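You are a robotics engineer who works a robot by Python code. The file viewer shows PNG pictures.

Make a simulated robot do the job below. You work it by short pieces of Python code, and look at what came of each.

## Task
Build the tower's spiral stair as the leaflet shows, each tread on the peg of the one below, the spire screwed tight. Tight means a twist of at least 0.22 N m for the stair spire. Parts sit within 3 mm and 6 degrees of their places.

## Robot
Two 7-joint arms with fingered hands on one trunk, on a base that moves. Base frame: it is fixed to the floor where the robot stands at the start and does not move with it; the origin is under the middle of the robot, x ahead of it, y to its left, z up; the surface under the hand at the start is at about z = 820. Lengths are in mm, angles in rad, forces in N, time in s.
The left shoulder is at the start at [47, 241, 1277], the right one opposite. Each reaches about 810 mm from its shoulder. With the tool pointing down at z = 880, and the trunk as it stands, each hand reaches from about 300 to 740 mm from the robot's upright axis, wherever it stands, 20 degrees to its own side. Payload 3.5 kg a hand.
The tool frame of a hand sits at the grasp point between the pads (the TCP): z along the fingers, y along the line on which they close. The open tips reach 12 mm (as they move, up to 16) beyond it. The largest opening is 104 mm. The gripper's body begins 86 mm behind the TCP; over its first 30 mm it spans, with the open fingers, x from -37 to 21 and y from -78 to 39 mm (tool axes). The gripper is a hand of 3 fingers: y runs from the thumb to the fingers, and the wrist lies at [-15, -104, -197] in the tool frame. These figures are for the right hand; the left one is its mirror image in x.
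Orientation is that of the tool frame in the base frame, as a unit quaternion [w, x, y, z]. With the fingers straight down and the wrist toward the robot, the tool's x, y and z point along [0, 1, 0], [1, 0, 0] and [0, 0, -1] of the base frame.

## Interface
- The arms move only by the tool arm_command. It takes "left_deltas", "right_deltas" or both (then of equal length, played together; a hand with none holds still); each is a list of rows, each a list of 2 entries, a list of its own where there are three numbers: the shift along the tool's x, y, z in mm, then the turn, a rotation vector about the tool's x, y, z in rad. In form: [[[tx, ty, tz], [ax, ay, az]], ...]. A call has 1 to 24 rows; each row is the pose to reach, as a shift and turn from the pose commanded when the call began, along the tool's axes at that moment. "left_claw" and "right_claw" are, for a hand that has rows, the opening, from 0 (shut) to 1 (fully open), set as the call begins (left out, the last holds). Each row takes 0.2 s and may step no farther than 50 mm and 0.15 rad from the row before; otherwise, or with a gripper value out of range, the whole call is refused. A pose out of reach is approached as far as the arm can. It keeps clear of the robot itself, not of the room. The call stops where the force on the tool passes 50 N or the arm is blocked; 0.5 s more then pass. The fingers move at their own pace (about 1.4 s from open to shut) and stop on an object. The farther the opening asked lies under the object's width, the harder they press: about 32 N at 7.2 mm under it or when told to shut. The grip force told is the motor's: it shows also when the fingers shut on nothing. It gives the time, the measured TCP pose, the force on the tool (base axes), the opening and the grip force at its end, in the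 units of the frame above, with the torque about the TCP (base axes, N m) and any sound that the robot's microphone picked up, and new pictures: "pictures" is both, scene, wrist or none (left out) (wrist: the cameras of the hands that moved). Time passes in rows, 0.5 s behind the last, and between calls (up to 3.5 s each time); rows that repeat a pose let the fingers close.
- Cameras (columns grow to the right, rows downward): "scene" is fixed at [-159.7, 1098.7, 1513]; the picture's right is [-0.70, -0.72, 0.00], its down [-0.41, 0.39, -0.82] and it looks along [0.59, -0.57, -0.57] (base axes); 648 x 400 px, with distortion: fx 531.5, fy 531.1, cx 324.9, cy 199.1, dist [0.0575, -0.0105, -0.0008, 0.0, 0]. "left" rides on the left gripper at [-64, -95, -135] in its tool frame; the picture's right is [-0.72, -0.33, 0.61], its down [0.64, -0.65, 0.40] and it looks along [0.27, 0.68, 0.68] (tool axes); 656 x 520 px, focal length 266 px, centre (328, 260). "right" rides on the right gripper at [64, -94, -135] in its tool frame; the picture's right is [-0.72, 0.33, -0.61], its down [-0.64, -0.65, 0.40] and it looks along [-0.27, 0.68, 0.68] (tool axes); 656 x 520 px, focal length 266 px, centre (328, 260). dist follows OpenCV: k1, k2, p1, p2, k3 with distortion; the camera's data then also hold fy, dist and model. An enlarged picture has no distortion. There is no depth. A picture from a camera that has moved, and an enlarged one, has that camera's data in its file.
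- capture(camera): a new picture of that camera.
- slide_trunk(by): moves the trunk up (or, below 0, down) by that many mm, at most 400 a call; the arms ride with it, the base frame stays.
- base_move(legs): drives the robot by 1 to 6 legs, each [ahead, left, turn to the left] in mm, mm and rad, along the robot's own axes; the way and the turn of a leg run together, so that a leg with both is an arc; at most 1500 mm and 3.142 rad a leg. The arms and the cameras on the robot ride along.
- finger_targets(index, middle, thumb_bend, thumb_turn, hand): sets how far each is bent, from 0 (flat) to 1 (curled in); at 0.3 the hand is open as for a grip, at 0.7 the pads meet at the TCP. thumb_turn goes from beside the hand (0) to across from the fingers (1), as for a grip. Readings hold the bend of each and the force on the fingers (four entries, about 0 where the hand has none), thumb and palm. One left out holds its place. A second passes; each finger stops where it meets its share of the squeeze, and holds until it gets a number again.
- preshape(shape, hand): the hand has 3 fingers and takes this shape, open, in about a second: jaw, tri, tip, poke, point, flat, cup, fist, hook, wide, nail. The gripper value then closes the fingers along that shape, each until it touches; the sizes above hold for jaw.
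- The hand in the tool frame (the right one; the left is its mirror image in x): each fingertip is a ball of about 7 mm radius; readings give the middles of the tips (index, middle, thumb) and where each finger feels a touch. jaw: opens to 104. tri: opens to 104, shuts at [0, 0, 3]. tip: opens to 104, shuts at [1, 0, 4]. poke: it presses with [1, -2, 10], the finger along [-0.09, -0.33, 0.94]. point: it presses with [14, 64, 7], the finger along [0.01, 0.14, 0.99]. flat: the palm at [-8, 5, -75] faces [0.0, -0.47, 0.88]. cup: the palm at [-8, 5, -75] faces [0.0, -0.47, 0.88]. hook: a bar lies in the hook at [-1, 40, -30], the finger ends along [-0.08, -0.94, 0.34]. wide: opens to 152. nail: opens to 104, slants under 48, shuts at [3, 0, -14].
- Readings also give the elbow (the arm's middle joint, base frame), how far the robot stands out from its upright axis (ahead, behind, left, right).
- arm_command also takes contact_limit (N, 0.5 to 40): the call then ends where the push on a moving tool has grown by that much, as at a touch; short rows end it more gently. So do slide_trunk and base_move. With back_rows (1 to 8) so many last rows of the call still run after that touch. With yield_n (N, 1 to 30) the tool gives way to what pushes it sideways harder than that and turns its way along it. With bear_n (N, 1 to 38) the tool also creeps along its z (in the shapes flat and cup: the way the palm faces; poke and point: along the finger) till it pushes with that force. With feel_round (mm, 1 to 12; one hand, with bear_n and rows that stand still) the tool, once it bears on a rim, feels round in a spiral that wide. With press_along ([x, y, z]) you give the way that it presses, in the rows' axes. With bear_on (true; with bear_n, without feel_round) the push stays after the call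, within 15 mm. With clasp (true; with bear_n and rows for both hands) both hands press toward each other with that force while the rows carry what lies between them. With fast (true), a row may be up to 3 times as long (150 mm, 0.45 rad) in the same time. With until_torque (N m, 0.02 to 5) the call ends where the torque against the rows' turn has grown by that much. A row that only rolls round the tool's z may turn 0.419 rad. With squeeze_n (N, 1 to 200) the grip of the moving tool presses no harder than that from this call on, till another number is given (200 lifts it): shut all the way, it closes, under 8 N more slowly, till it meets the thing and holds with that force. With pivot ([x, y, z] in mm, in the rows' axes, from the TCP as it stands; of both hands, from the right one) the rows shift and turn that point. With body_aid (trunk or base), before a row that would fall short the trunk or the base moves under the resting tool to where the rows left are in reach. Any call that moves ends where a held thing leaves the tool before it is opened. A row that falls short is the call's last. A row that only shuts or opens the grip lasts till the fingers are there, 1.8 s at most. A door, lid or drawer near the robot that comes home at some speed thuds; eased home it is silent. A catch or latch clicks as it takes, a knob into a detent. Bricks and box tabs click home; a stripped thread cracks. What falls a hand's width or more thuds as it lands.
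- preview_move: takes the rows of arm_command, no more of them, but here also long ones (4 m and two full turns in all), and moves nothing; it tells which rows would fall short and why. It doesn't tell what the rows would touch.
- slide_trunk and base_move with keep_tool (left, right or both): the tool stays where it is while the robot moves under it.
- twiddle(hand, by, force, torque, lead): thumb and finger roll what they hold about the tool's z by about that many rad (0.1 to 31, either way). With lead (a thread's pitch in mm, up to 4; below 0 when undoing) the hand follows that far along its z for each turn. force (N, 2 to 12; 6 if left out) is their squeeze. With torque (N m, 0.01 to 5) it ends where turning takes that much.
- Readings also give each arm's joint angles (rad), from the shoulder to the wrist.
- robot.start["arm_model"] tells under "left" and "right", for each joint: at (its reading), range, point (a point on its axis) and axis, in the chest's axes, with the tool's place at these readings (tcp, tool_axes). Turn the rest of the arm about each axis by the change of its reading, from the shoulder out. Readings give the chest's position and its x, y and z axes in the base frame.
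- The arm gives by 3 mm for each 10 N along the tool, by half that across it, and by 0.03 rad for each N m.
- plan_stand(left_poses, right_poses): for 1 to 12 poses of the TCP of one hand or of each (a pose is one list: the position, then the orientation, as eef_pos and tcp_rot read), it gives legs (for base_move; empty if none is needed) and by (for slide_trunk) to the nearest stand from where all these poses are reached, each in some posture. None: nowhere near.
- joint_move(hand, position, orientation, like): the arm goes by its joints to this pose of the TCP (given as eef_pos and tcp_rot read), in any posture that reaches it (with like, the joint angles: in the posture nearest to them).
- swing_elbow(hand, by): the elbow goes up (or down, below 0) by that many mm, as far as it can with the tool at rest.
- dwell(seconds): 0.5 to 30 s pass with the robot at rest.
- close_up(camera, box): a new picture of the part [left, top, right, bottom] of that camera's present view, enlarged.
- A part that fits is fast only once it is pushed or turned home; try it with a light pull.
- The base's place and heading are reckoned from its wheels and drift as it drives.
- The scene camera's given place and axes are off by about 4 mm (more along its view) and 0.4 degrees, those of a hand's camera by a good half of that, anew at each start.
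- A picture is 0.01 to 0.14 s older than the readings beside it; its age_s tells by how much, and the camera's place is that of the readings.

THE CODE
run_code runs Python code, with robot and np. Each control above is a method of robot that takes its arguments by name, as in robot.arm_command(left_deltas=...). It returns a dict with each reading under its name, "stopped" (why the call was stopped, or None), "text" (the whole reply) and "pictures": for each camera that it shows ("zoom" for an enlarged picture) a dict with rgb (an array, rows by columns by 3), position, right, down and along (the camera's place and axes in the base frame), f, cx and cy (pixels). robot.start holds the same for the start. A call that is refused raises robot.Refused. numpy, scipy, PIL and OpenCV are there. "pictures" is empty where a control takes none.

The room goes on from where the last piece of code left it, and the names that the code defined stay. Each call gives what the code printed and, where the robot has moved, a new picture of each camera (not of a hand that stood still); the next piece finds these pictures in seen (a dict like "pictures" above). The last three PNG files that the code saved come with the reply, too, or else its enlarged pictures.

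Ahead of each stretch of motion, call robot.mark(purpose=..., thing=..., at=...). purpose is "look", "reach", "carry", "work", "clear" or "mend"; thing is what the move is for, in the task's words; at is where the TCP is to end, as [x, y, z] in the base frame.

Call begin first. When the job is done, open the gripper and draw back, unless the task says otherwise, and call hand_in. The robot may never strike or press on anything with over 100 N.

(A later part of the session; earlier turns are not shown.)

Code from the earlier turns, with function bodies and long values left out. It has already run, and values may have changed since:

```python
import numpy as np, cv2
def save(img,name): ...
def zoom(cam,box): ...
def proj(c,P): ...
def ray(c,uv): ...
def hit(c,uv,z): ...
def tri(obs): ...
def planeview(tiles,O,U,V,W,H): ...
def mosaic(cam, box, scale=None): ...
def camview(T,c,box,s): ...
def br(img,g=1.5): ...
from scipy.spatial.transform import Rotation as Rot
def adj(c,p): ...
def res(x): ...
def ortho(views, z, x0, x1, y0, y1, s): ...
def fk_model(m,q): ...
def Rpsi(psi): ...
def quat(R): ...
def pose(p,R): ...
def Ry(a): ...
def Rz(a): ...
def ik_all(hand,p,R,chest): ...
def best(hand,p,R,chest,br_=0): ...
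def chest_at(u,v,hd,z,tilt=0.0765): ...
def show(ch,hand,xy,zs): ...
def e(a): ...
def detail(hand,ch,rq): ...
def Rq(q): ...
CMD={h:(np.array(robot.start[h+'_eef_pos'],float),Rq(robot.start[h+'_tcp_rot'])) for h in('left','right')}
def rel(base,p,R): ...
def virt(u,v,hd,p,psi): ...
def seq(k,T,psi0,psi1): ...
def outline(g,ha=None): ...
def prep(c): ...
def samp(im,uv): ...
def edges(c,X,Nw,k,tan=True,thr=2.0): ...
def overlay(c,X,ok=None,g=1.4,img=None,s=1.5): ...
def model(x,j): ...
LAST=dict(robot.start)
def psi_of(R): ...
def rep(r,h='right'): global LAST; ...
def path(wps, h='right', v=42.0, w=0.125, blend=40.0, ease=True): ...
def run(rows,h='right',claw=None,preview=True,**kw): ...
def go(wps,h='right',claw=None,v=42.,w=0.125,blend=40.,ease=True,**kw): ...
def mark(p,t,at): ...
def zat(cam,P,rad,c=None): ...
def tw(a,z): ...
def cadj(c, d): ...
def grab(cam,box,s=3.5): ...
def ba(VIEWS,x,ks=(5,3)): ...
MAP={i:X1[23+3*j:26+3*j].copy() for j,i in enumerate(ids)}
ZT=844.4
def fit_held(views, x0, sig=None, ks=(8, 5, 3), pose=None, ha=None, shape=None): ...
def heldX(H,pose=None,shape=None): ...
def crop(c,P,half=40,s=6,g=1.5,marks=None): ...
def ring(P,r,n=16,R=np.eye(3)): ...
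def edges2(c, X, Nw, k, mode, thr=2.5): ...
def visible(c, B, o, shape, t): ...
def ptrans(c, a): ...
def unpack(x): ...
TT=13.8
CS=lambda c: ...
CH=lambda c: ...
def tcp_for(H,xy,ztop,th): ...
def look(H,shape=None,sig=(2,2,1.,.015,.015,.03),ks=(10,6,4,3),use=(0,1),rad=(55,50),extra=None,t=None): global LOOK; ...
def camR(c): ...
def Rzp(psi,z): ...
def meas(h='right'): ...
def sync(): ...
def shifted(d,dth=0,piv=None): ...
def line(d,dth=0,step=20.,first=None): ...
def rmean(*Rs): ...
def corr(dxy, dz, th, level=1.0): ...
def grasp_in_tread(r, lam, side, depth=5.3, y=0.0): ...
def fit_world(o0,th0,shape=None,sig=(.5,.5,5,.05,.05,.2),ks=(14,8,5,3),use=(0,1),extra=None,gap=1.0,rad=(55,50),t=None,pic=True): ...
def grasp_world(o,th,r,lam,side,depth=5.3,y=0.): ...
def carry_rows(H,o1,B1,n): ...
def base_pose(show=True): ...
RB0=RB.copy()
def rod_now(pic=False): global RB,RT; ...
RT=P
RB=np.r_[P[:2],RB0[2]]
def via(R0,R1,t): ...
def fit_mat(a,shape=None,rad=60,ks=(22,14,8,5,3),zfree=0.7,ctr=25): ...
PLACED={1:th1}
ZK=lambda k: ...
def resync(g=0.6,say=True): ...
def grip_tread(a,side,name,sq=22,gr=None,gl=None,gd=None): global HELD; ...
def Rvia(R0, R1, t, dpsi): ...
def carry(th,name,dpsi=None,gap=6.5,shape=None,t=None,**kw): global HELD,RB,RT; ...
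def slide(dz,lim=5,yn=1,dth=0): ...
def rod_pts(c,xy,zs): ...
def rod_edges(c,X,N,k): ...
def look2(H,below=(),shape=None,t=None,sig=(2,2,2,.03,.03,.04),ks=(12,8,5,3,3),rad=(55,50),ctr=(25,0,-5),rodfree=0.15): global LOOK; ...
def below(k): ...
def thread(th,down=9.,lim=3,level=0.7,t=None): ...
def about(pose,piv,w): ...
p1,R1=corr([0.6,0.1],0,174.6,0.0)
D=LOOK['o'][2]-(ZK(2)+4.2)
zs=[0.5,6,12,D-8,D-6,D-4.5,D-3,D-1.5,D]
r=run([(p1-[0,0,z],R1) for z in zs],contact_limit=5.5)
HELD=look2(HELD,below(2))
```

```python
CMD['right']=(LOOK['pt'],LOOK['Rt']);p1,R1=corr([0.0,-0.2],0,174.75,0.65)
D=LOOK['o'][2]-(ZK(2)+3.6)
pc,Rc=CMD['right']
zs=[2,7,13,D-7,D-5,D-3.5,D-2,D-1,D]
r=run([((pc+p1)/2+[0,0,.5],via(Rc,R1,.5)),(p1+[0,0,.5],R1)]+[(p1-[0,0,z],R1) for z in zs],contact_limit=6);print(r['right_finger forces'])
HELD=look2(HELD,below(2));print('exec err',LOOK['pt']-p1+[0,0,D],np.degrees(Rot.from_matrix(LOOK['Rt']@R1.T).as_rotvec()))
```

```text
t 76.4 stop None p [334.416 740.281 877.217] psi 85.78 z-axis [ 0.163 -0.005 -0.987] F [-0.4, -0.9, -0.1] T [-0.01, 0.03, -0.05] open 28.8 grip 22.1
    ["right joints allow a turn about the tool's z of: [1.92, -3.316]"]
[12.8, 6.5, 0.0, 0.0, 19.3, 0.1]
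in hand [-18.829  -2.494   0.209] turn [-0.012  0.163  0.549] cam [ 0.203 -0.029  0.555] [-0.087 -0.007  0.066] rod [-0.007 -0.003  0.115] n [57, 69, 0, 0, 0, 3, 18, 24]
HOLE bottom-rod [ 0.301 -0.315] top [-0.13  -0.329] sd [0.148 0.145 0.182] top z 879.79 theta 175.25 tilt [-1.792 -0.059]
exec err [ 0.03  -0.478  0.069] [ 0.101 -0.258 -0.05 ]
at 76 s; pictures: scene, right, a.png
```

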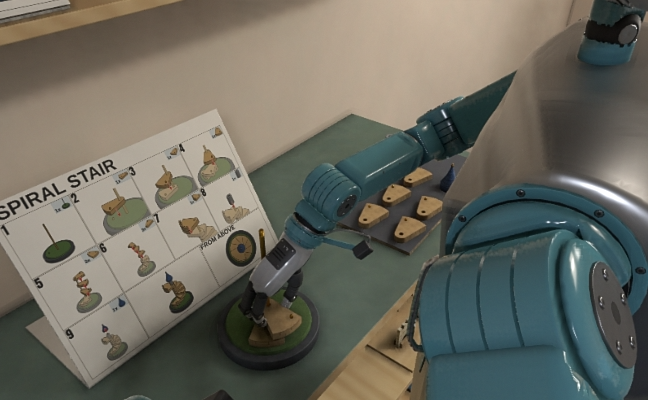

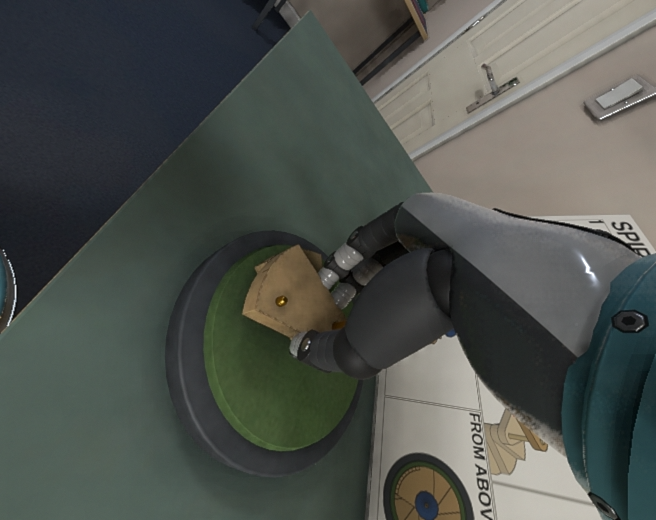

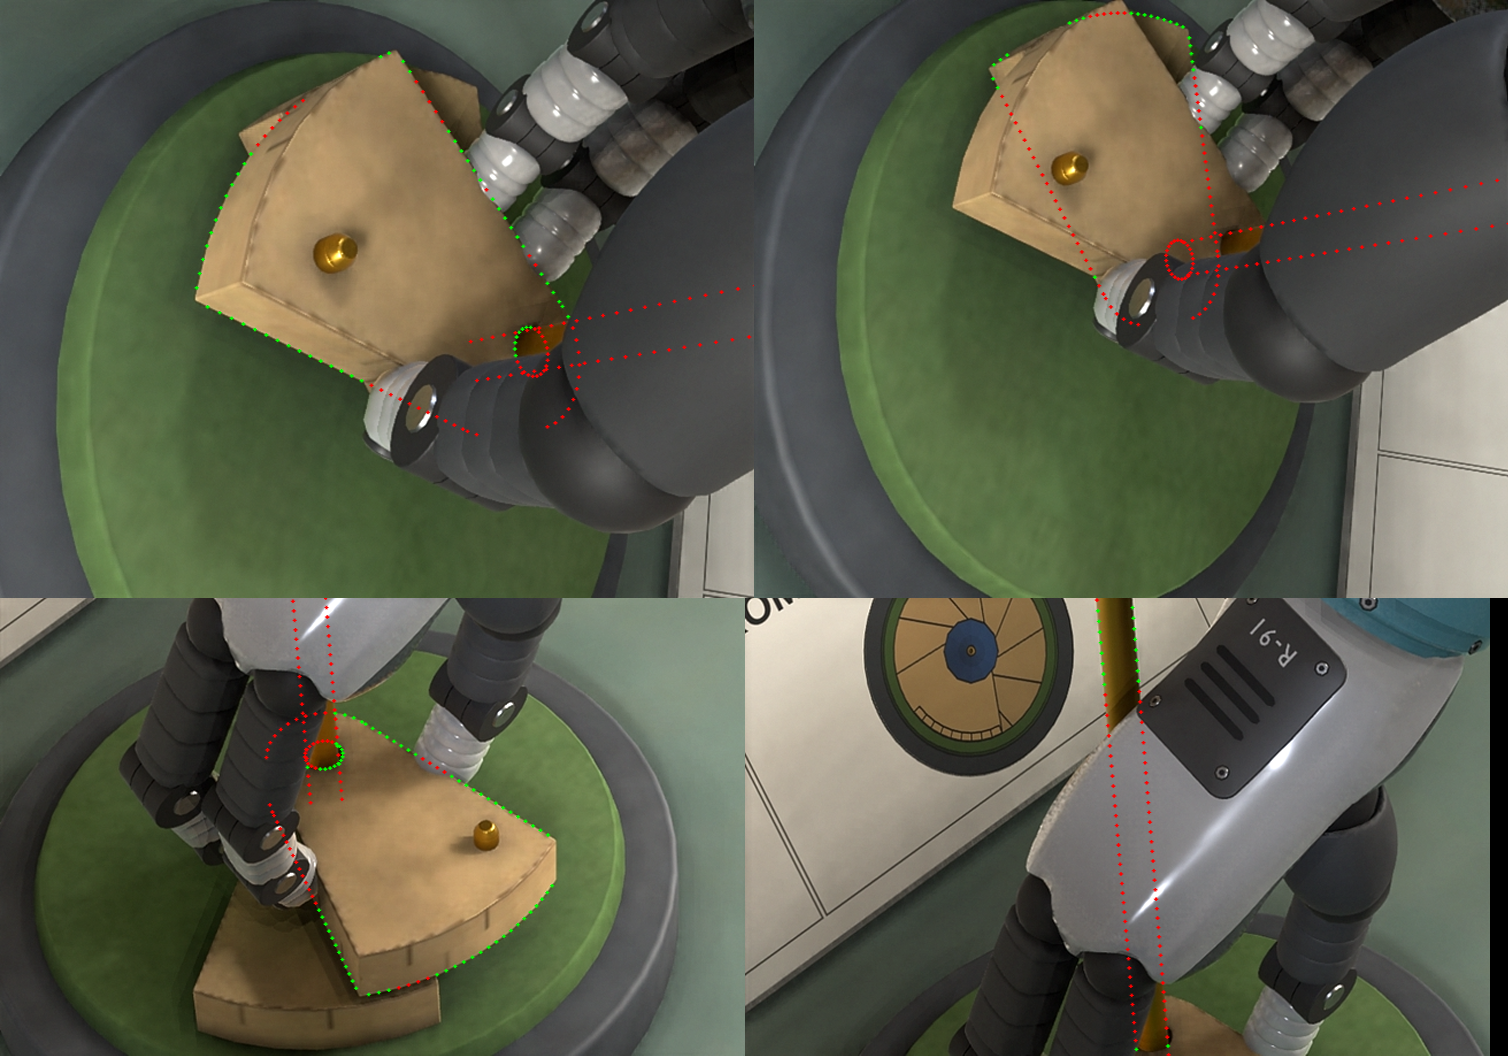

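```python
CMD['right']=(LOOK['pt'],LOOK['Rt']);pc,Rc=CMD['right']
r=run([(pc-[0,0,.8],Rc),(pc-[0,0,1.5],Rc)])
mark('clear','second tread',pc)
r=run([CMD['right']],claw=0.53)
def check(k,th,**kw):
    o,B,t=fit_world(np.r_[RT[:2],ZK(k)],th,sig=(.3,.3,2,.02,.02,.1),ks=(10,6,4,3),gap=0.7,**kw);print('tread',k,'above seat %.2f'%(o[2]-ZK(k)));return t
PLACED[2]=check(2,174.8)
GR,GL,GD=15.,12,5.2
def pv(wps):
    rows=path(wps,v=150,w=0.5,blend=10,ease=False);rows=rows[:24] if len(rows)<=24 else [rows[int(round(i))] for i in np.linspace(0,len(rows)-1,24)]
    return robot.preview_move(right_deltas=[rel(CMD['right'],*a) for a in rows])['text'].split('\n')[0]
for T in '1245':
    pg,Rg=grasp_world(np.r_[MAP[T][:2],ZT],MAP[T][2],GR,GL,-1,GD,1);pt,Rt=grasp_world(np.r_[RT[:2],1056],210.7,GR,GL,-1,GD,1)
    print(T,pv([(np.r_[pc[:2],1065],Rc),(pg+[0,0,60],Rg),(pg,Rg),(pg+[0,0,60],Rg),(pt+[0,-100,10],Rt),(pt,Rt),(pt-[0,0,168],Rt)]))
ch=(np.array(LAST['chest position']),np.array(LAST['chest axes']).T)
for dz in(0,168):
    Q_,mm,El=ik_all('right',pt-[0,0,dz],Rt,ch);i=mm[0].argmax();print(mm[0,i],Q_[0,i],El[i])
```

```text
t 77.1 stop None p [334.349 740.301 874.425] psi 85.86 z-axis [ 0.163 -0.003 -0.987] F [0.0, -0.6, -0.4] T [-0.01, 0.02, 0.04] open 28.8 grip 22.1
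    ["right joints allow a turn about the tool's z of: [1.92, -3.316]"]
t 78.5 stop None p [334.321 740.295 874.6  ] psi 85.85 z-axis [ 0.163 -0.003 -0.987] F [-0.1, -0.1, -0.4] T [-0.02, -0.01, 0.02] open 53.8 grip 0.0
    ["right joints allow a turn about the tool's z of: [1.92, -3.316]"]
hole [353.333 736.685 875.782] theta 175.47 tilt [ 0.189 -0.203] hand gap [-0.842 -0.155 -0.086] n [70, 79] med 0.35
tread 2 above seat -0.51
1 right hand would fall short: row 6, 7, 8, 9, 10 (row 6: joint 4 at its end (1 is at the shoulder); short by 23.0 mm and 0.07 rad; another posture of the arm reaches the last pose; with body_aid the robot looks for a place from which the rows are in reach)
2 right hand would fall short: row 8, 9, 10 (row 8: joint 6, 7 at its end (1 is at the shoulder); short by 47.0 mm and 0.209 rad; another posture of the arm reaches the last pose; with body_aid the robot looks for a place from which the rows are in reach)
4 right hand would fall short: row 7, 8, 9, 10 (row 7: joint 4 at its end (1 is at the shoulder); short by 107.0 mm and 0.367 rad; another posture of the arm reaches the last pose; with body_aid the robot looks for a place from which the rows are in reach)
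5 right hand would fall short: row 8, 9, 10 (row 8: joint 6, 7 at its end (1 is at the shoulder); short by 39.0 mm and 0.14 rad; another posture of the arm reaches the last pose; with body_aid the robot looks for a place from which the rows are in reach)
-0.013477752935238119 [ 2.446 -0.415 -2.395  1.758  2.135 -1.158  2.99 ] [ 218.263  608.85  1457.144]
-0.010502111223791744 [ 1.158 -0.005 -1.729  1.519  0.786 -2.018  2.997] [ 312.922  525.653 1134.162]
at 79 s; pictures: scene, right, a.png
```

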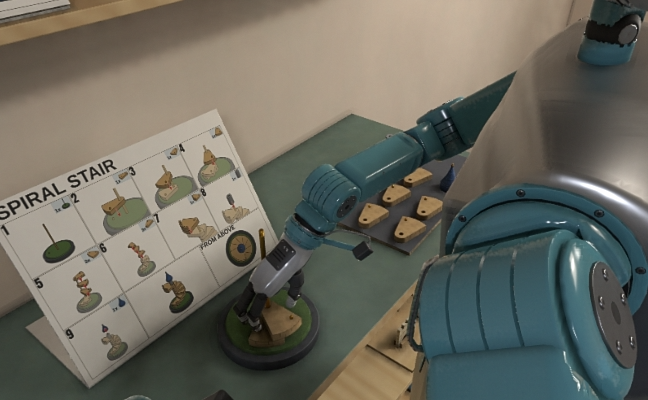

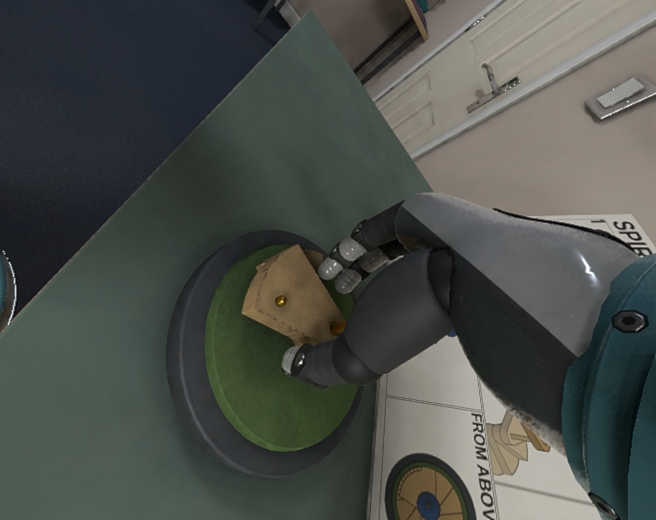

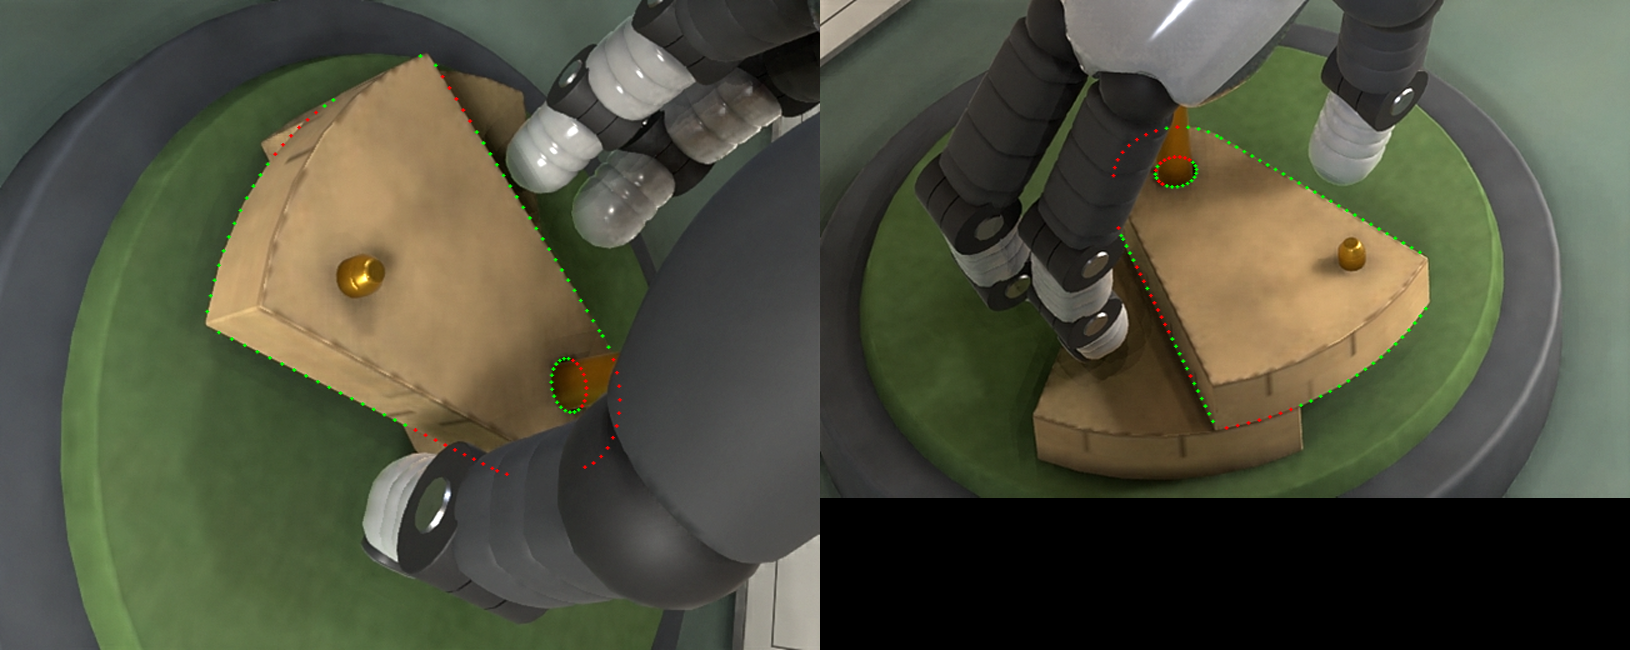

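```python
ZK=lambda k:RB0[2]+13.85*k
def marg(p,R,ch,b=None):
    o=ik_all('right',p,R,ch)
    if o is None: return -1,None,None
    Q_,mm,El=o;j,i=np.unravel_index(mm.argmax(),mm.shape) if b is None else (b,mm[b].argmax());return round(mm[j,i],2),np.round(Q_[j,i],2),np.round(El[i])
print('reversed picks')
for T in '1234567':
    pg,Rg=grasp_world(np.r_[MAP[T][:2],ZT],MAP[T][2],17,12,1,GD,1);print(T,marg(pg,Rg,ch,0),marg(pg+[0,0,50],Rg,ch,0)[0])
print('placings')
for k in range(3,10):
    th=175.4+36*(k-2)
    for side in(-1,1):
        m=[marg(*grasp_world(np.r_[RT[:2],z],th,15,12,side,GD,1),ch,0) for z in(1056,ZK(k))];print(k,side,'psi %.0f'%((th-90*side+180)%360-180),m[0][:2],m[1][:2])
print('stands for tread 3')
out=[]
for u in(0,40):
  for v in(630,680,730,780):
    for hd in(-10,0,10,19,30):
        c=chest_at(u,v,hd,1279);m=[marg(*grasp_world(np.r_[RT[:2],z],211.4,15,12,-1,GD,1),c,0)[0] for z in(1056,ZK(3))]+[marg(*grasp_world(np.r_[MAP['2'][:2],ZT],MAP['2'][2],15,12,-1,GD,1),c,0)[0]];out.append((min(m),u,v,hd,m))
for o_ in sorted(out,reverse=True)[:8]: print(o_)
```

```text
reversed picks
1 (np.float64(0.32), array([ 0.71,  1.06, -1.1 ,  1.54,  1.65, -1.66, -2.68]), array([ 260.,  210., 1152.])) 0.38
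2 (np.float64(0.31), array([ 1.46, -0.09,  2.2 ,  1.07, -2.09, -1.5 ,  2.32]), array([ 349.,  511., 1205.])) 0.28
3 (-1, None, None) -1
4 (np.float64(0.4), array([ 1.43,  0.  ,  2.14,  1.37, -2.05, -1.36,  1.93]), array([ 356.,  483., 1198.])) 0.38
5 (np.float64(0.41), array([ 1.35,  0.17,  2.1 ,  0.82, -2.06, -1.59,  2.27]), array([ 359.,  431., 1181.])) 0.42
6 (-1, None, None) 0.25
7 (-1, None, None) -1
placings
3 -1 psi -59 (np.float64(-0.01), array([ 2.45, -0.41, -2.39,  1.77,  2.13, -1.15,  2.99])) (np.float64(-0.01), array([ 0.31, -0.31, -0.75,  1.53, -0.78, -2.02,  1.91]))
3 1 psi 121 (np.float64(0.54), array([ 0.98,  0.45, -0.86,  1.97,  1.32, -1.46, -0.64])) (np.float64(0.77), array([ 0.65,  0.42, -0.91,  1.75,  1.1 , -1.21, -0.97]))
4 -1 psi -23 (np.float64(0.28), array([ 1.87,  0.18, -1.89,  2.1 ,  1.15, -1.71,  2.72])) (np.float64(0.3), array([ 1.42,  0.16, -2.  ,  1.89,  0.7 , -1.69,  2.71]))
4 1 psi 157 (np.float64(0.77), array([ 1.55,  0.51, -1.53,  1.64,  2.08, -1.23, -1.46])) (np.float64(0.85), array([ 1.22,  0.44, -1.55,  1.45,  1.87, -1.13, -1.67]))
5 -1 psi 13 (np.float64(0.28), array([ 1.3 ,  0.5 , -1.36,  2.24,  0.67, -1.7 ,  1.73])) (np.float64(0.46), array([ 0.22,  0.07, -0.63,  2.05, -0.16, -1.52,  0.79]))
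5 1 psi -167 (np.float64(0.45), array([ 1.73,  0.26, -1.81,  1.29,  2.37, -1.55, -2.18])) (np.float64(0.58), array([ 1.47,  0.18, -1.89,  1.09,  2.23, -1.42, -2.35]))
6 -1 psi 49 (np.float64(0.4), array([ 0.83,  0.41, -0.74,  2.11,  0.78, -1.59,  0.65])) (np.float64(0.55), array([ 0.36,  0.18, -0.51,  1.96,  0.44, -1.44,  0.2 ]))
6 1 psi -131 (np.float64(0.18), array([ 1.82, -0.02, -2.03,  1.01,  2.39, -1.82, -2.82])) (np.float64(0.14), array([ 1.41, -0.05, -1.76,  0.8 ,  1.91, -1.84, -2.86]))
7 -1 psi 85 (np.float64(0.72), array([ 1.17,  0.54, -1.06,  1.79,  1.43, -1.25,  0.  ])) (np.float64(0.84), array([ 0.92,  0.5 , -1.05,  1.67,  1.27, -1.13, -0.17]))
7 1 psi -95 (np.float64(0.15), array([ 1.94, -0.24, -2.29,  0.97,  2.35, -1.83,  2.85])) (np.float64(0.13), array([ 1.62, -0.27, -2.24,  0.8 ,  2.1 , -1.77,  2.86]))
8 -1 psi 121 (np.float64(0.76), array([ 1.55,  0.39, -1.53,  1.39,  2.09, -1.24, -0.83])) (np.float64(0.75), array([ 1.38,  0.35, -1.59,  1.28,  2.02, -1.14, -0.96]))
8 1 psi -59 (np.float64(0.18), array([ 1.92, -0.2 , -2.07,  1.21,  1.88, -1.83,  2.54])) (np.float64(0.19), array([ 1.63, -0.21, -2.04,  1.1 ,  1.63, -1.81,  2.58]))
9 -1 psi 157 (np.float64(0.43), array([ 1.69,  0.08, -1.8 ,  1.  ,  2.38, -1.57, -1.5 ])) (np.float64(0.45), array([ 1.48,  0.05, -1.72,  0.89,  2.19, -1.55, -1.57]))
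9 1 psi -23 (np.float64(0.29), array([ 1.95, -0.11, -1.99,  1.56,  1.54, -1.71,  2.25])) (np.float64(0.27), array([ 1.71, -0.13, -2.02,  1.49,  1.34, -1.7 ,  2.3 ]))
stands for tread 3
(np.float64(0.32), 0, 780, -10, [np.float64(0.32), np.float64(0.32), np.float64(0.78)])
(np.float64(0.23), 40, 780, -10, [np.float64(0.23), np.float64(0.27), np.float64(1.05)])
(np.float64(0.22), 0, 780, 0, [np.float64(0.22), np.float64(0.25), np.float64(1.08)])
(np.float64(0.21), 0, 730, 0, [np.float64(0.21), np.float64(0.24), np.float64(1.23)])
(np.float64(0.2), 40, 730, -10, [np.float64(0.2), np.float64(0.2), np.float64(1.17)])
(np.float64(0.2), 0, 680, 0, [np.float64(0.2), np.float64(0.2), np.float64(1.11)])
(np.float64(0.19), 0, 730, -10, [np.float64(0.19), np.float64(0.19), np.float64(0.99)])
(np.float64(0.12), 40, 730, 30, [np.float64(0.12), np.float64(0.24), np.float64(0.76)])
at 79 s; pictures: none, as the robot has not moved
```

```python
HS=np.array([[x,y,z,r] for x in(6,-11) for y,z,r in((34,4,8),(46,-14,10),(57,-42,11),(45,-72,13))]+[[0,-35,3,8],[0,-45,-15,11],[0,-45,-45,15],[0,-35,-70,20],[-2,25,-92,24],[-2,-10,-105,24],[-5,-42,-120,28],[-15,-68,-149,48],[-15,-104,-197,55],[64,-94,-135,26],[40,-100,-165,20]],float)
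LF=[np.array(a,float) for a in([505.7,580.4,820],[451,1003,820],[659,599,1080])]
SPI=np.array([387.,168.])
def clear(rows,held=None):
    Hs=HS if held is None else np.r_[HS,[np.r_[held[0]+held[1]@q,8] for q in([-6,0,-7],[50,20,-7],[50,-20,-7],[54,0,-7],[25,12,-7],[25,-12,-7])]]
    pr=[CMD['right']]+list(rows);m=dict(rod=[],leaf=[],spire=[],low=[])
    for (p0,R0),(p1,R1) in zip(pr[:-1],pr[1:]):
        S=np.concatenate([p0+(p1-p0)*t+Hs[:,:3]@via(R0,R1,t).T for t in(.25,.5,.75,1)]);r_=np.tile(Hs[:,3],4)
        m['rod'].append((np.sqrt(((S[:,:2]-RT[:2])**2).sum(1)+np.clip(S[:,2]-RT[2],0,None)**2)-r_-4).min())
        a,b=LF[1]-LF[0],LF[2]-LF[0];q=S-LF[0];c=LF[0]+np.clip(q@a/(a@a),0,1)[:,None]*a+np.clip(q@b/(b@b),0,1)[:,None]*b
        m['leaf'].append((np.linalg.norm(S-c,axis=1)-r_).min())
        m['spire'].append(min((np.linalg.norm(S-np.r_[SPI,z],axis=1)-r_-rr).min() for z,rr in((845,24),(870,12),(895,6))));m['low'].append((S[:,2]-r_).min())
    print('rod',np.round(m['rod']).astype(int),'leaflet %.0f spire %.0f'%(min(m['leaf']),min(m['spire'])));print('low',np.round(m['low']).astype(int))
def Rto(R0,R1,t,dpsi): return Rvia(R0,R1,t,dpsi)
resync();pc,Rc=CMD['right'];out=np.r_[e(175),0]
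GR,GL,GD=15.5,12.5,5.3
pg,Rg=grasp_world(np.r_[MAP['1'][:2],ZT],MAP['1'][2],GR,GL,1,GD,1);dp=(psi_of(Rg)-psi_of(Rc))%360;print(dp)
wps=[(pc+5*out+[0,0,22],Rc),(pc+35*out+[0,-5,60],Rc),(pc+35*out+[0,-110,70],Rto(Rc,Rg,.15,dp)),(pg+[0,30,70],Rto(Rc,Rg,.92,dp)),(pg+[0,0,35],Rg)]
rows=[(pc+[0,0,6]+out,Rc)]+path(wps,v=40,blend=18);print(len(rows));clear(rows)
print(robot.preview_move(right_deltas=[rel(CMD['right'],*a) for a in rows+[(pg,Rg)]])['text'])
```

```text
cmd err [-0.757  0.255 -0.591] [0.1   0.052 0.144]
104.515498151001
20
rod [  8   9  18  31  31  41  62  80  97 117 137 159 180 202 224 246 268 288 300 311] leaflet 134 spire 155
low [864 871 888 915 926 929 930 927 925 922 919 916 913 911 908 905 902 895 874 864]
every row is in reach
right fingertips at the last pose, as now bent (base frame): [[318.0, 370.0, 839.0], [314.0, 386.0, 843.0], [386.0, 388.0, 841.0]]
at 79 s; pictures: scene
```

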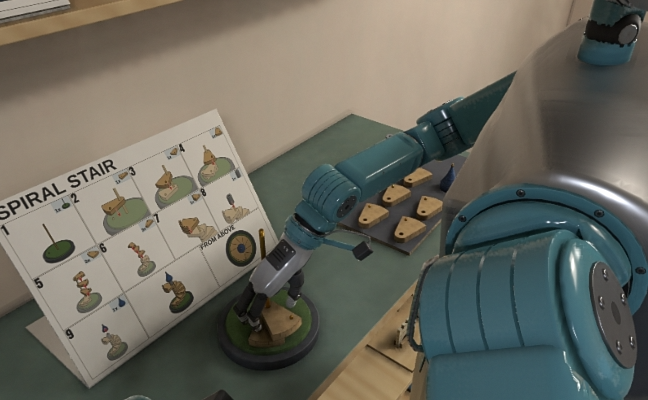

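```python
mark('reach','third tread',pg)
r=run(rows,claw=0.5);print(r['right_joint angles'],r['right_fingertips'])
x=fit_mat(MAP['1']);PLACED[2]=check(2,175.4,use=(1,),pic=False)
```

```text
t 83.0 stop None p [350.832 380.642 878.223] psi -169.75 z-axis [-0.042  0.209 -0.977] F [0.0, 0.3, 0.0] T [-0.02, -0.01, 0.02] open 52.1 grip 0.0
    ["right joints allow a turn about the tool's z of: [2.094, -0.698]"]
[0.956, 1.154, -1.353, 1.641, 1.794, -1.611, -2.637] [[6.3, 34.2, 3.8], [-11.0, 32.4, 3.8], [-0.1, -33.9, 3.3]]
mat fit [348.215 396.61  -79.656 843.541] diff [-0.827 -0.926  0.067 -0.859] n 83 med 0.16
hole [353.388 736.765 875.928] theta 175.54 tilt [-0.157  0.131] hand gap [0. 0. 0.] n [0, 98] med 0.32
tread 2 above seat -0.16
at 83 s; pictures: scene, right, a.png
```

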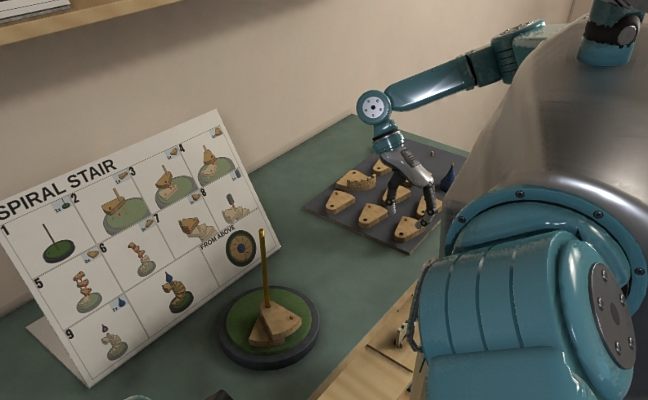

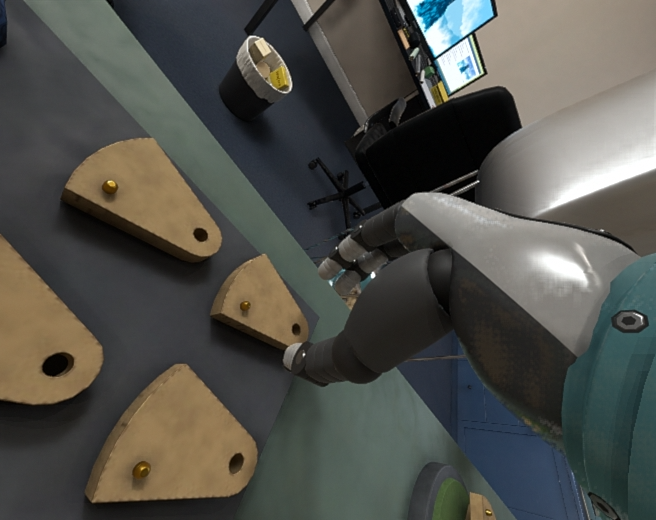

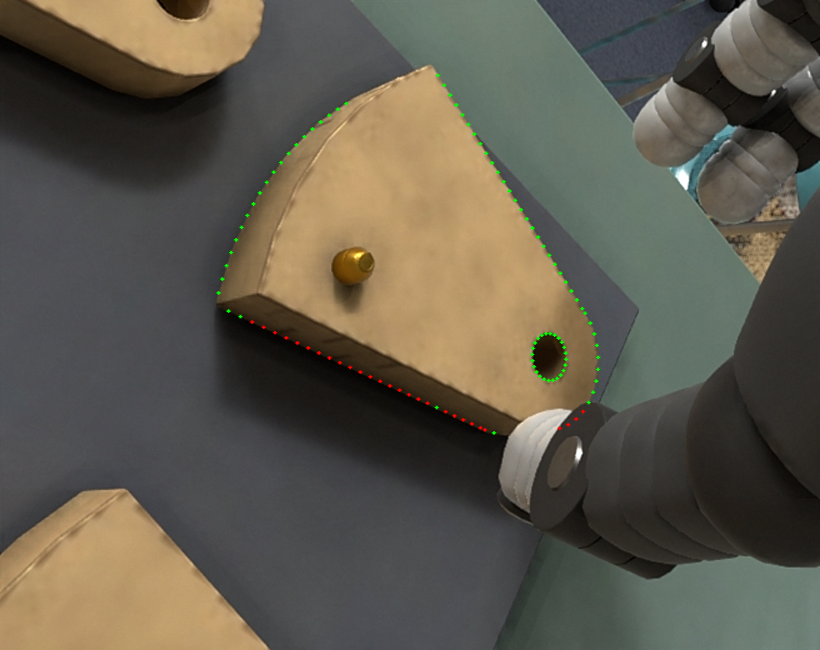

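```python
def grip_tread(a,side,name,sq=22):
    global HELD
    CMD['right']=meas();pg,Rg=grasp_world(np.r_[a[:2],a[3]],a[2],GR,GL,side,GD,1.0)
    mark('reach',name,pg)
    r=run([(pg+[0,0,h],Rg) for h in(24,11,3,0)])
    if r is None or r['stopped'] or abs(r['right_wrist_force'][2])>6: return None
    r=run([CMD['right']]*4,claw=0,squeeze_n=sq);print(r['right_finger forces'],r['right_fingertips'])
    H=(Rg.T@(np.r_[a[:2],a[3]]-pg),Rg.T@Rz(np.radians(a[2])))
    HELD=look(H,sig=(3,3,1.,.02,.02,.06),ks=(16,10,6,4,3),use=(0,));return r
def carry(k,th,name,dpsi=None,gap=6.,shape=None,t=None,**kw):
    global HELD,RT,RB
    P=rod_now()
    if np.linalg.norm(P-RT)<3: RT=(RT+P)/2 if np.linalg.norm(P-RT)<0.3 else P
    RB=np.r_[RT[:2],RB0[2]];resync()
    pc,Rc=CMD['right'];pt,Rt=tcp_for(HELD,RT,RT[2]+(t or TT)+gap+1,th)
    if dpsi is None: dpsi=(psi_of(Rt)-psi_of(Rc)+180)%360-180
    d=pt[:2]-pc[:2];u=d/np.linalg.norm(d)
    wps=[(pc+[0,0,14],Rc),(pc+np.r_[8*u,55],Rc),(np.r_[pt[:2]-125*u,pt[2]+16],Rvia(Rc,Rt,0.8,dpsi)),(np.r_[pt[:2]-6*u,pt[2]+20],Rt),(pt,Rt)]
    for v,w in((42,.125),(49,.145)):
        rows=path(wps,v=v,w=w,blend=16)
        if len(rows)<=23: break
    rows=[(pc+[0,0,7],Rc)]+rows;clear(rows[:-3],HELD if shape is None else None)
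    t_=robot.preview_move(right_deltas=[rel(CMD['right'],*a) for a in rows[1::2]+[rows[-1],(pt-[0,0,RT[2]+21-ZK(k)],Rt)]])['text']
    if not t_.startswith('every'): print(t_);return None
    mark('carry',name,pt);r=run(rows)
    if r is None: return
    print(len(rows),r['right_finger forces'],r['right_joint angles'])
    HELD=look2(HELD,below(k),shape=shape,t=t,ks=(16,10,6,4,3),**kw);return r
r=grip_tread(x,1,'third tread')
if r and min(r['right_finger forces'][i] for i in(0,1,4))>2: r=carry(3,211.5,'third tread')
```

```text
t 84.1 stop None p [350.272 378.499 843.167] psi -169.84 z-axis [-0.036  0.214 -0.976] F [-0.3, 0.6, 0.5] T [-0.03, 0.0, 0.0] open 52.1 grip 0.0
    ["right joints allow a turn about the tool's z of: [2.094, -0.698]"]
t 86.0 stop None p [350.079 378.611 843.505] psi -169.84 z-axis [-0.036  0.213 -0.976] F [0.0, 0.1, 0.1] T [0.0, 0.04, 0.03] open 28.0 grip 16.8
    ["right joints allow a turn about the tool's z of: [2.094, -0.698]"]
[9.4, 4.2, 0.0, 0.0, 13.6, 0.0] [[6.5, 20.5, 3.7], [-10.6, 18.5, 3.9], [-0.1, -26.0, 2.6]]
in hand [-16.226  -2.723   1.996] turn [ 0.313 -0.403  0.019] scene gap [0. 0. 0.] n [64, 0] med 0.20
hole-rod [  -3.488 -341.806] scene [  -3.488 -341.806] top z 845.08 theta -79.82 tilt deg [-0.494  0.316]
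rod tip [ 353.467  736.881 1034.957] moved [ 0.093 -0.034] err 0.076
   cmd err [-0.211 -1.231  1.594] [ 0.083 -0.083 -0.125]
rod [317 315 306 283 256 229 202 172 141 114  86  51] leaflet 206 spire 138
low [ 831  839  859  892  915  937  958  980 1002 1024 1045 1057]
t 89.5 stop None p [ 337.582  731.02  1053.814] psi 121.52 z-axis [ 0.186  0.122 -0.975] F [-0.7, -0.1, -0.2] T [-0.02, -0.03, 0.04] open 27.5 grip 22.1
    ["right joints allow a turn about the tool's z of: [2.793, -2.967]"]
15 [14.8, 6.4, 0.1, 0.1, 21.3, 0.1] [1.368, 0.63, -1.34, 1.986, 1.525, -1.045, -0.574]
in hand [-15.935  -2.696   1.183] turn [0.338 1.952 0.784] cam [-1.091  1.013 -0.543] [-0.123  0.024  0.   ] rod [-0.02   0.016 -0.024] n [77, 61, 79, 76, 59, 24, 92, 55]
HOLE bottom-rod [ 0.517 -1.107] top [ 0.076 -1.292] sd [0.122 0.142 0.187] top z 1055.44 theta 212.23 tilt [-1.831 -0.768]
at 90 s; pictures: scene, right, a.png
```

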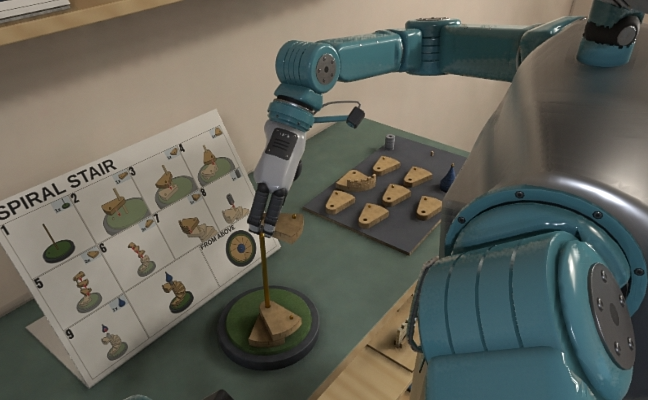

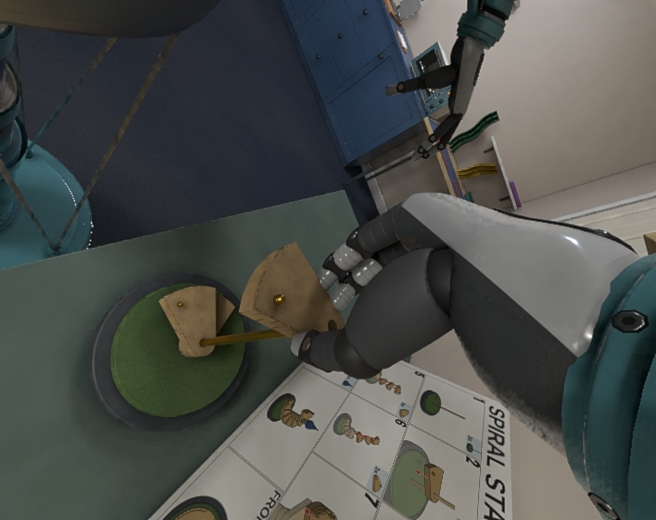

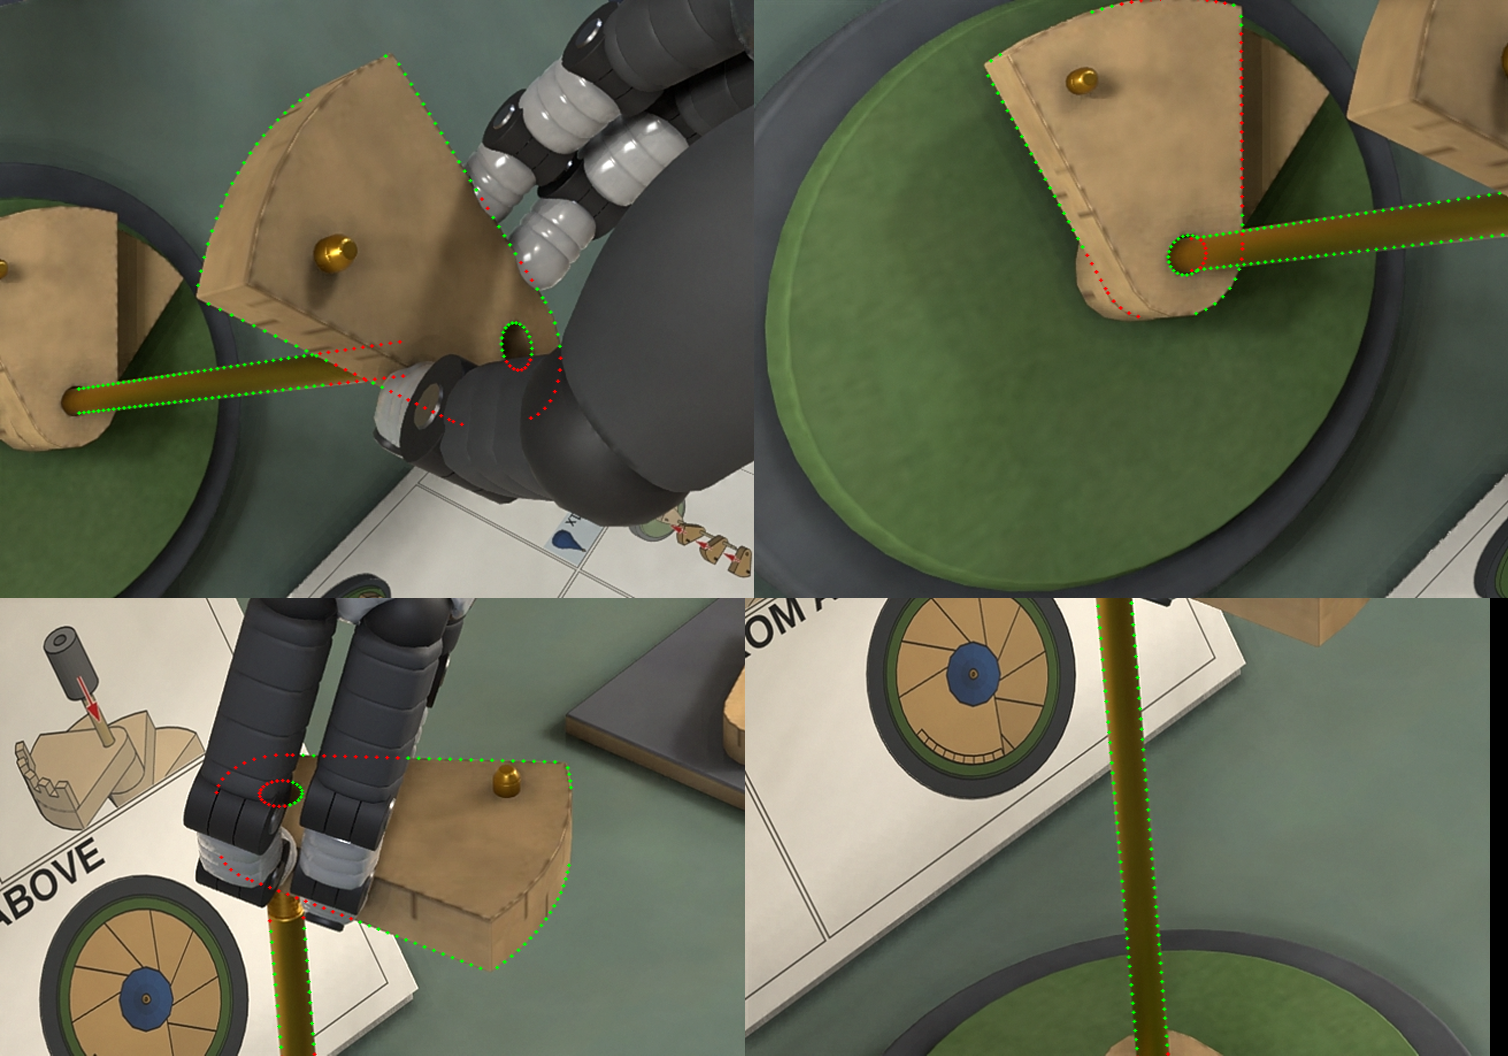

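```python
def enter(k,th,name,level=0.6,t=None,depth=7.0,**kw):
    global HELD
    t=t or TT;CMD['right']=(LOOK['pt'],LOOK['Rt']);gap=LOOK['o'][2]-t-RT[2]
    d=-LOOK['mid']-(1-level)*0.5*(LOOK['err']-LOOK['mid']);p1,R1=corr(d,0,th,level)
    mark('work',name,p1-[0,0,LOOK['o'][2]-ZK(k)])
    zs=[max(0,gap-4),gap-1.5,gap+0.5,gap+2.5,gap+5,gap+depth]
    r=run([(p1-[0,0,z],R1) for z in zs],contact_limit=3.5)
    HELD=look2(HELD,below(k),t=t,**kw);print('exec err',LOOK['pt']-p1+[0,0,zs[-1]]);return r
r=enter(3,211.5,'third tread')
```

```text
t 91.2 stop None p [ 336.247  731.892 1040.56 ] psi 120.69 z-axis [ 0.173  0.109 -0.979] F [0.8, -1.4, 0.2] T [-0.04, -0.05, 0.0] open 27.4 grip 21.7
    ["right joints allow a turn about the tool's z of: [1.92, -2.967]"]
in hand [-15.919  -3.043   0.893] turn [0.175 0.36  0.129] cam [-0.157  1.375  0.699] [-0.075  0.091  0.006] rod [-0.034  0.023 -0.021] n [74, 59, 73, 71, 61, 25, 83, 54]
HOLE bottom-rod [-0.145  0.711] top [-0.47   0.644] sd [0.12  0.149 0.191] top z 1042.20 theta 211.55 tilt [-1.351 -0.28 ]
exec err [-0.465  1.066  0.118]
at 91 s; pictures: scene, right, a.png
```

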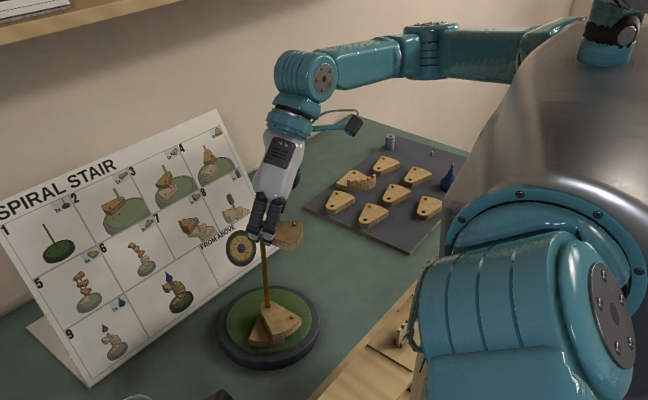

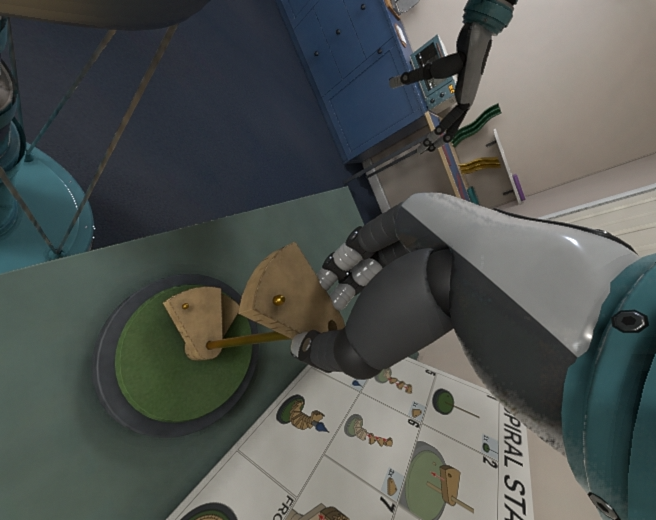

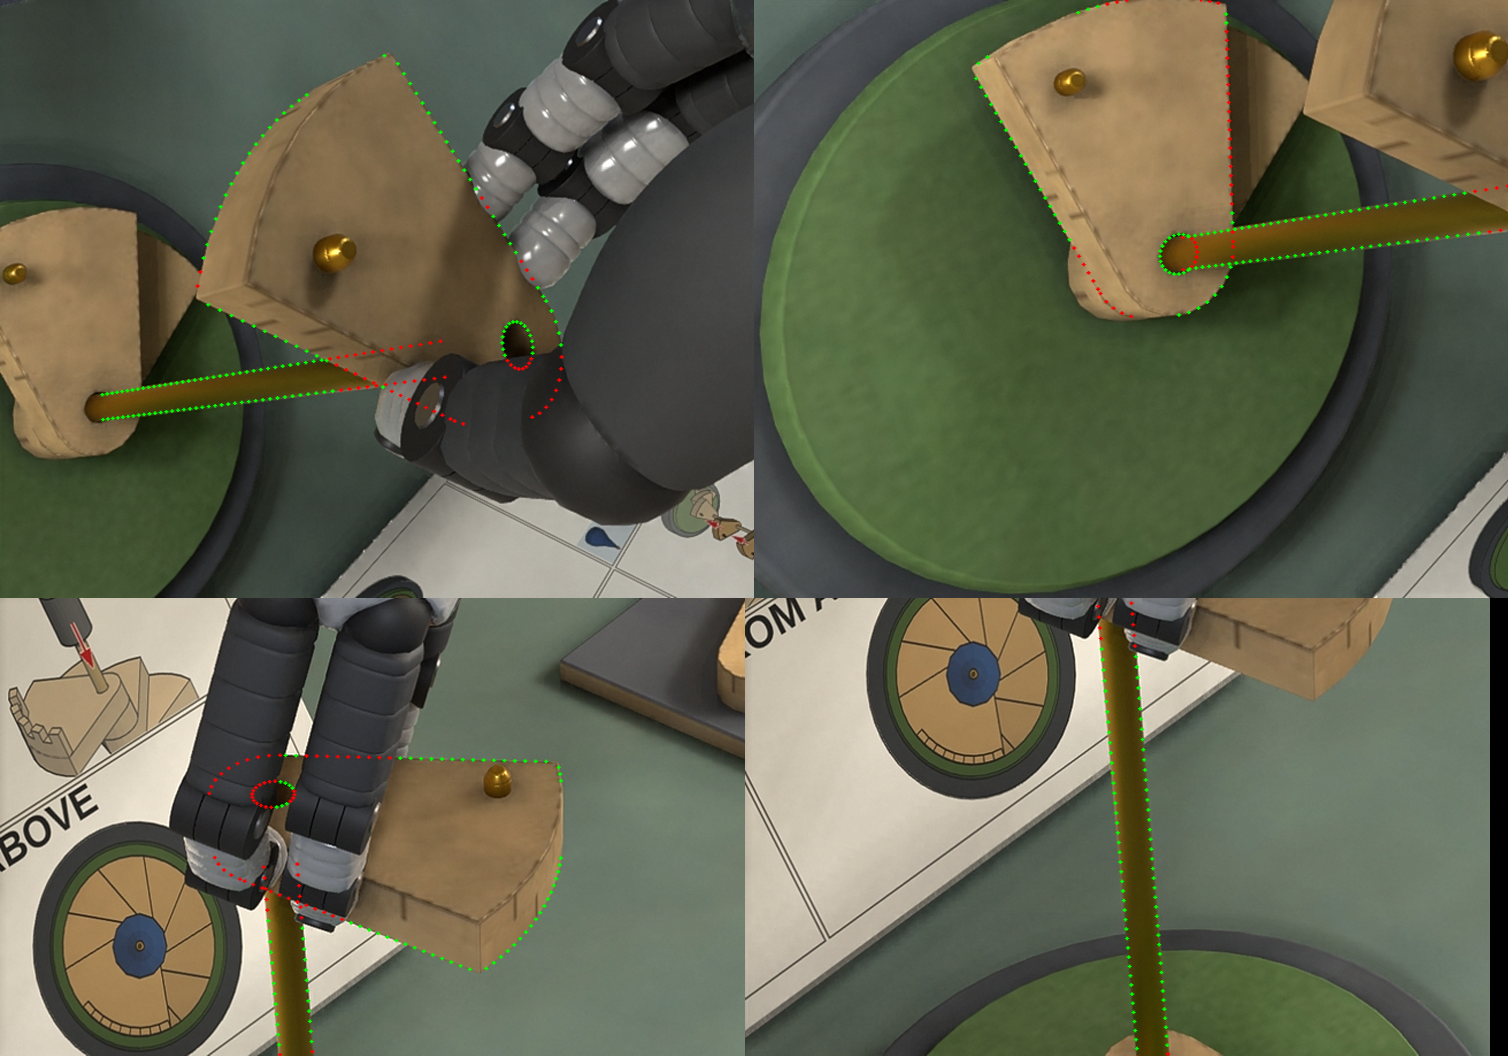

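```python
def descend(k,th,extra=(0,0),level=0.0,t=None,stop=8.5,**kw):
    global HELD
    t=t or TT;CMD['right']=(LOOK['pt'],LOOK['Rt']);p1,R1=corr(-(LOOK['err']+LOOK['mid'])/2+np.array(extra),0,th,level)
    h=LOOK['o'][2]-t-1024.5;D=LOOK['o'][2]-ZK(k)-stop;r=None
    if h>-1:
        r=run([(p1-[0,0,z],R1) for z in(0.3,max(0.6,h-1.5),h-0.3,h+0.8,h+2,h+4)],contact_limit=3.5);z0=h+4
    else: z0=0
    if r is None or not r['stopped']:
        n=int(np.ceil((D-z0)/15));r=run([(p1-[0,0,z],R1) for z in np.linspace(z0,D,n+1)[1:]],contact_limit=7)
    print(r['right_finger forces']);HELD=look2(HELD,below(k),t=t,**kw);print('exec err',LOOK['pt']-p1+[0,0,D]);return r
r=descend(3,211.5,extra=(0.15,-0.3))
```

```text
t 93.2 stop stopped in row 6 (right hand): the force on the tool changed by as much as was asked; the commanded pose now lies on the row's line, as far along as the tool got p [ 337.598  731.48  1037.158] psi 120.76 z-axis [ 0.174  0.112 -0.978] F [0.0, -0.2, -0.4] T [0.0, -0.01, -0.01] open 26.8 grip 22.3
    ["right joints allow a turn about the tool's z of: [1.92, -2.967]", "stopped in row 6 (right hand): the force on the tool changed by as much as was asked; the commanded pose now lies on the row's line, as far along as the tool got"]
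[14.4, 4.9, 0.0, 0.0, 19.8, 0.0]
in hand [-15.558  -2.986   1.056] turn [-0.685  0.142 -0.056] cam [-0.562  0.517  1.119] [-0.061 -0.056  0.03 ] rod [-0.005  0.    -0.024] n [75, 60, 70, 69, 63, 25, 81, 57]
HOLE bottom-rod [-0.337  0.407] top [-0.603  0.183] sd [0.113 0.146 0.187] top z 1037.91 theta 211.60 tilt [-1.103 -0.929]
exec err [ -0.162   0.583 139.708]
at 93 s; pictures: scene, right, a.png
```

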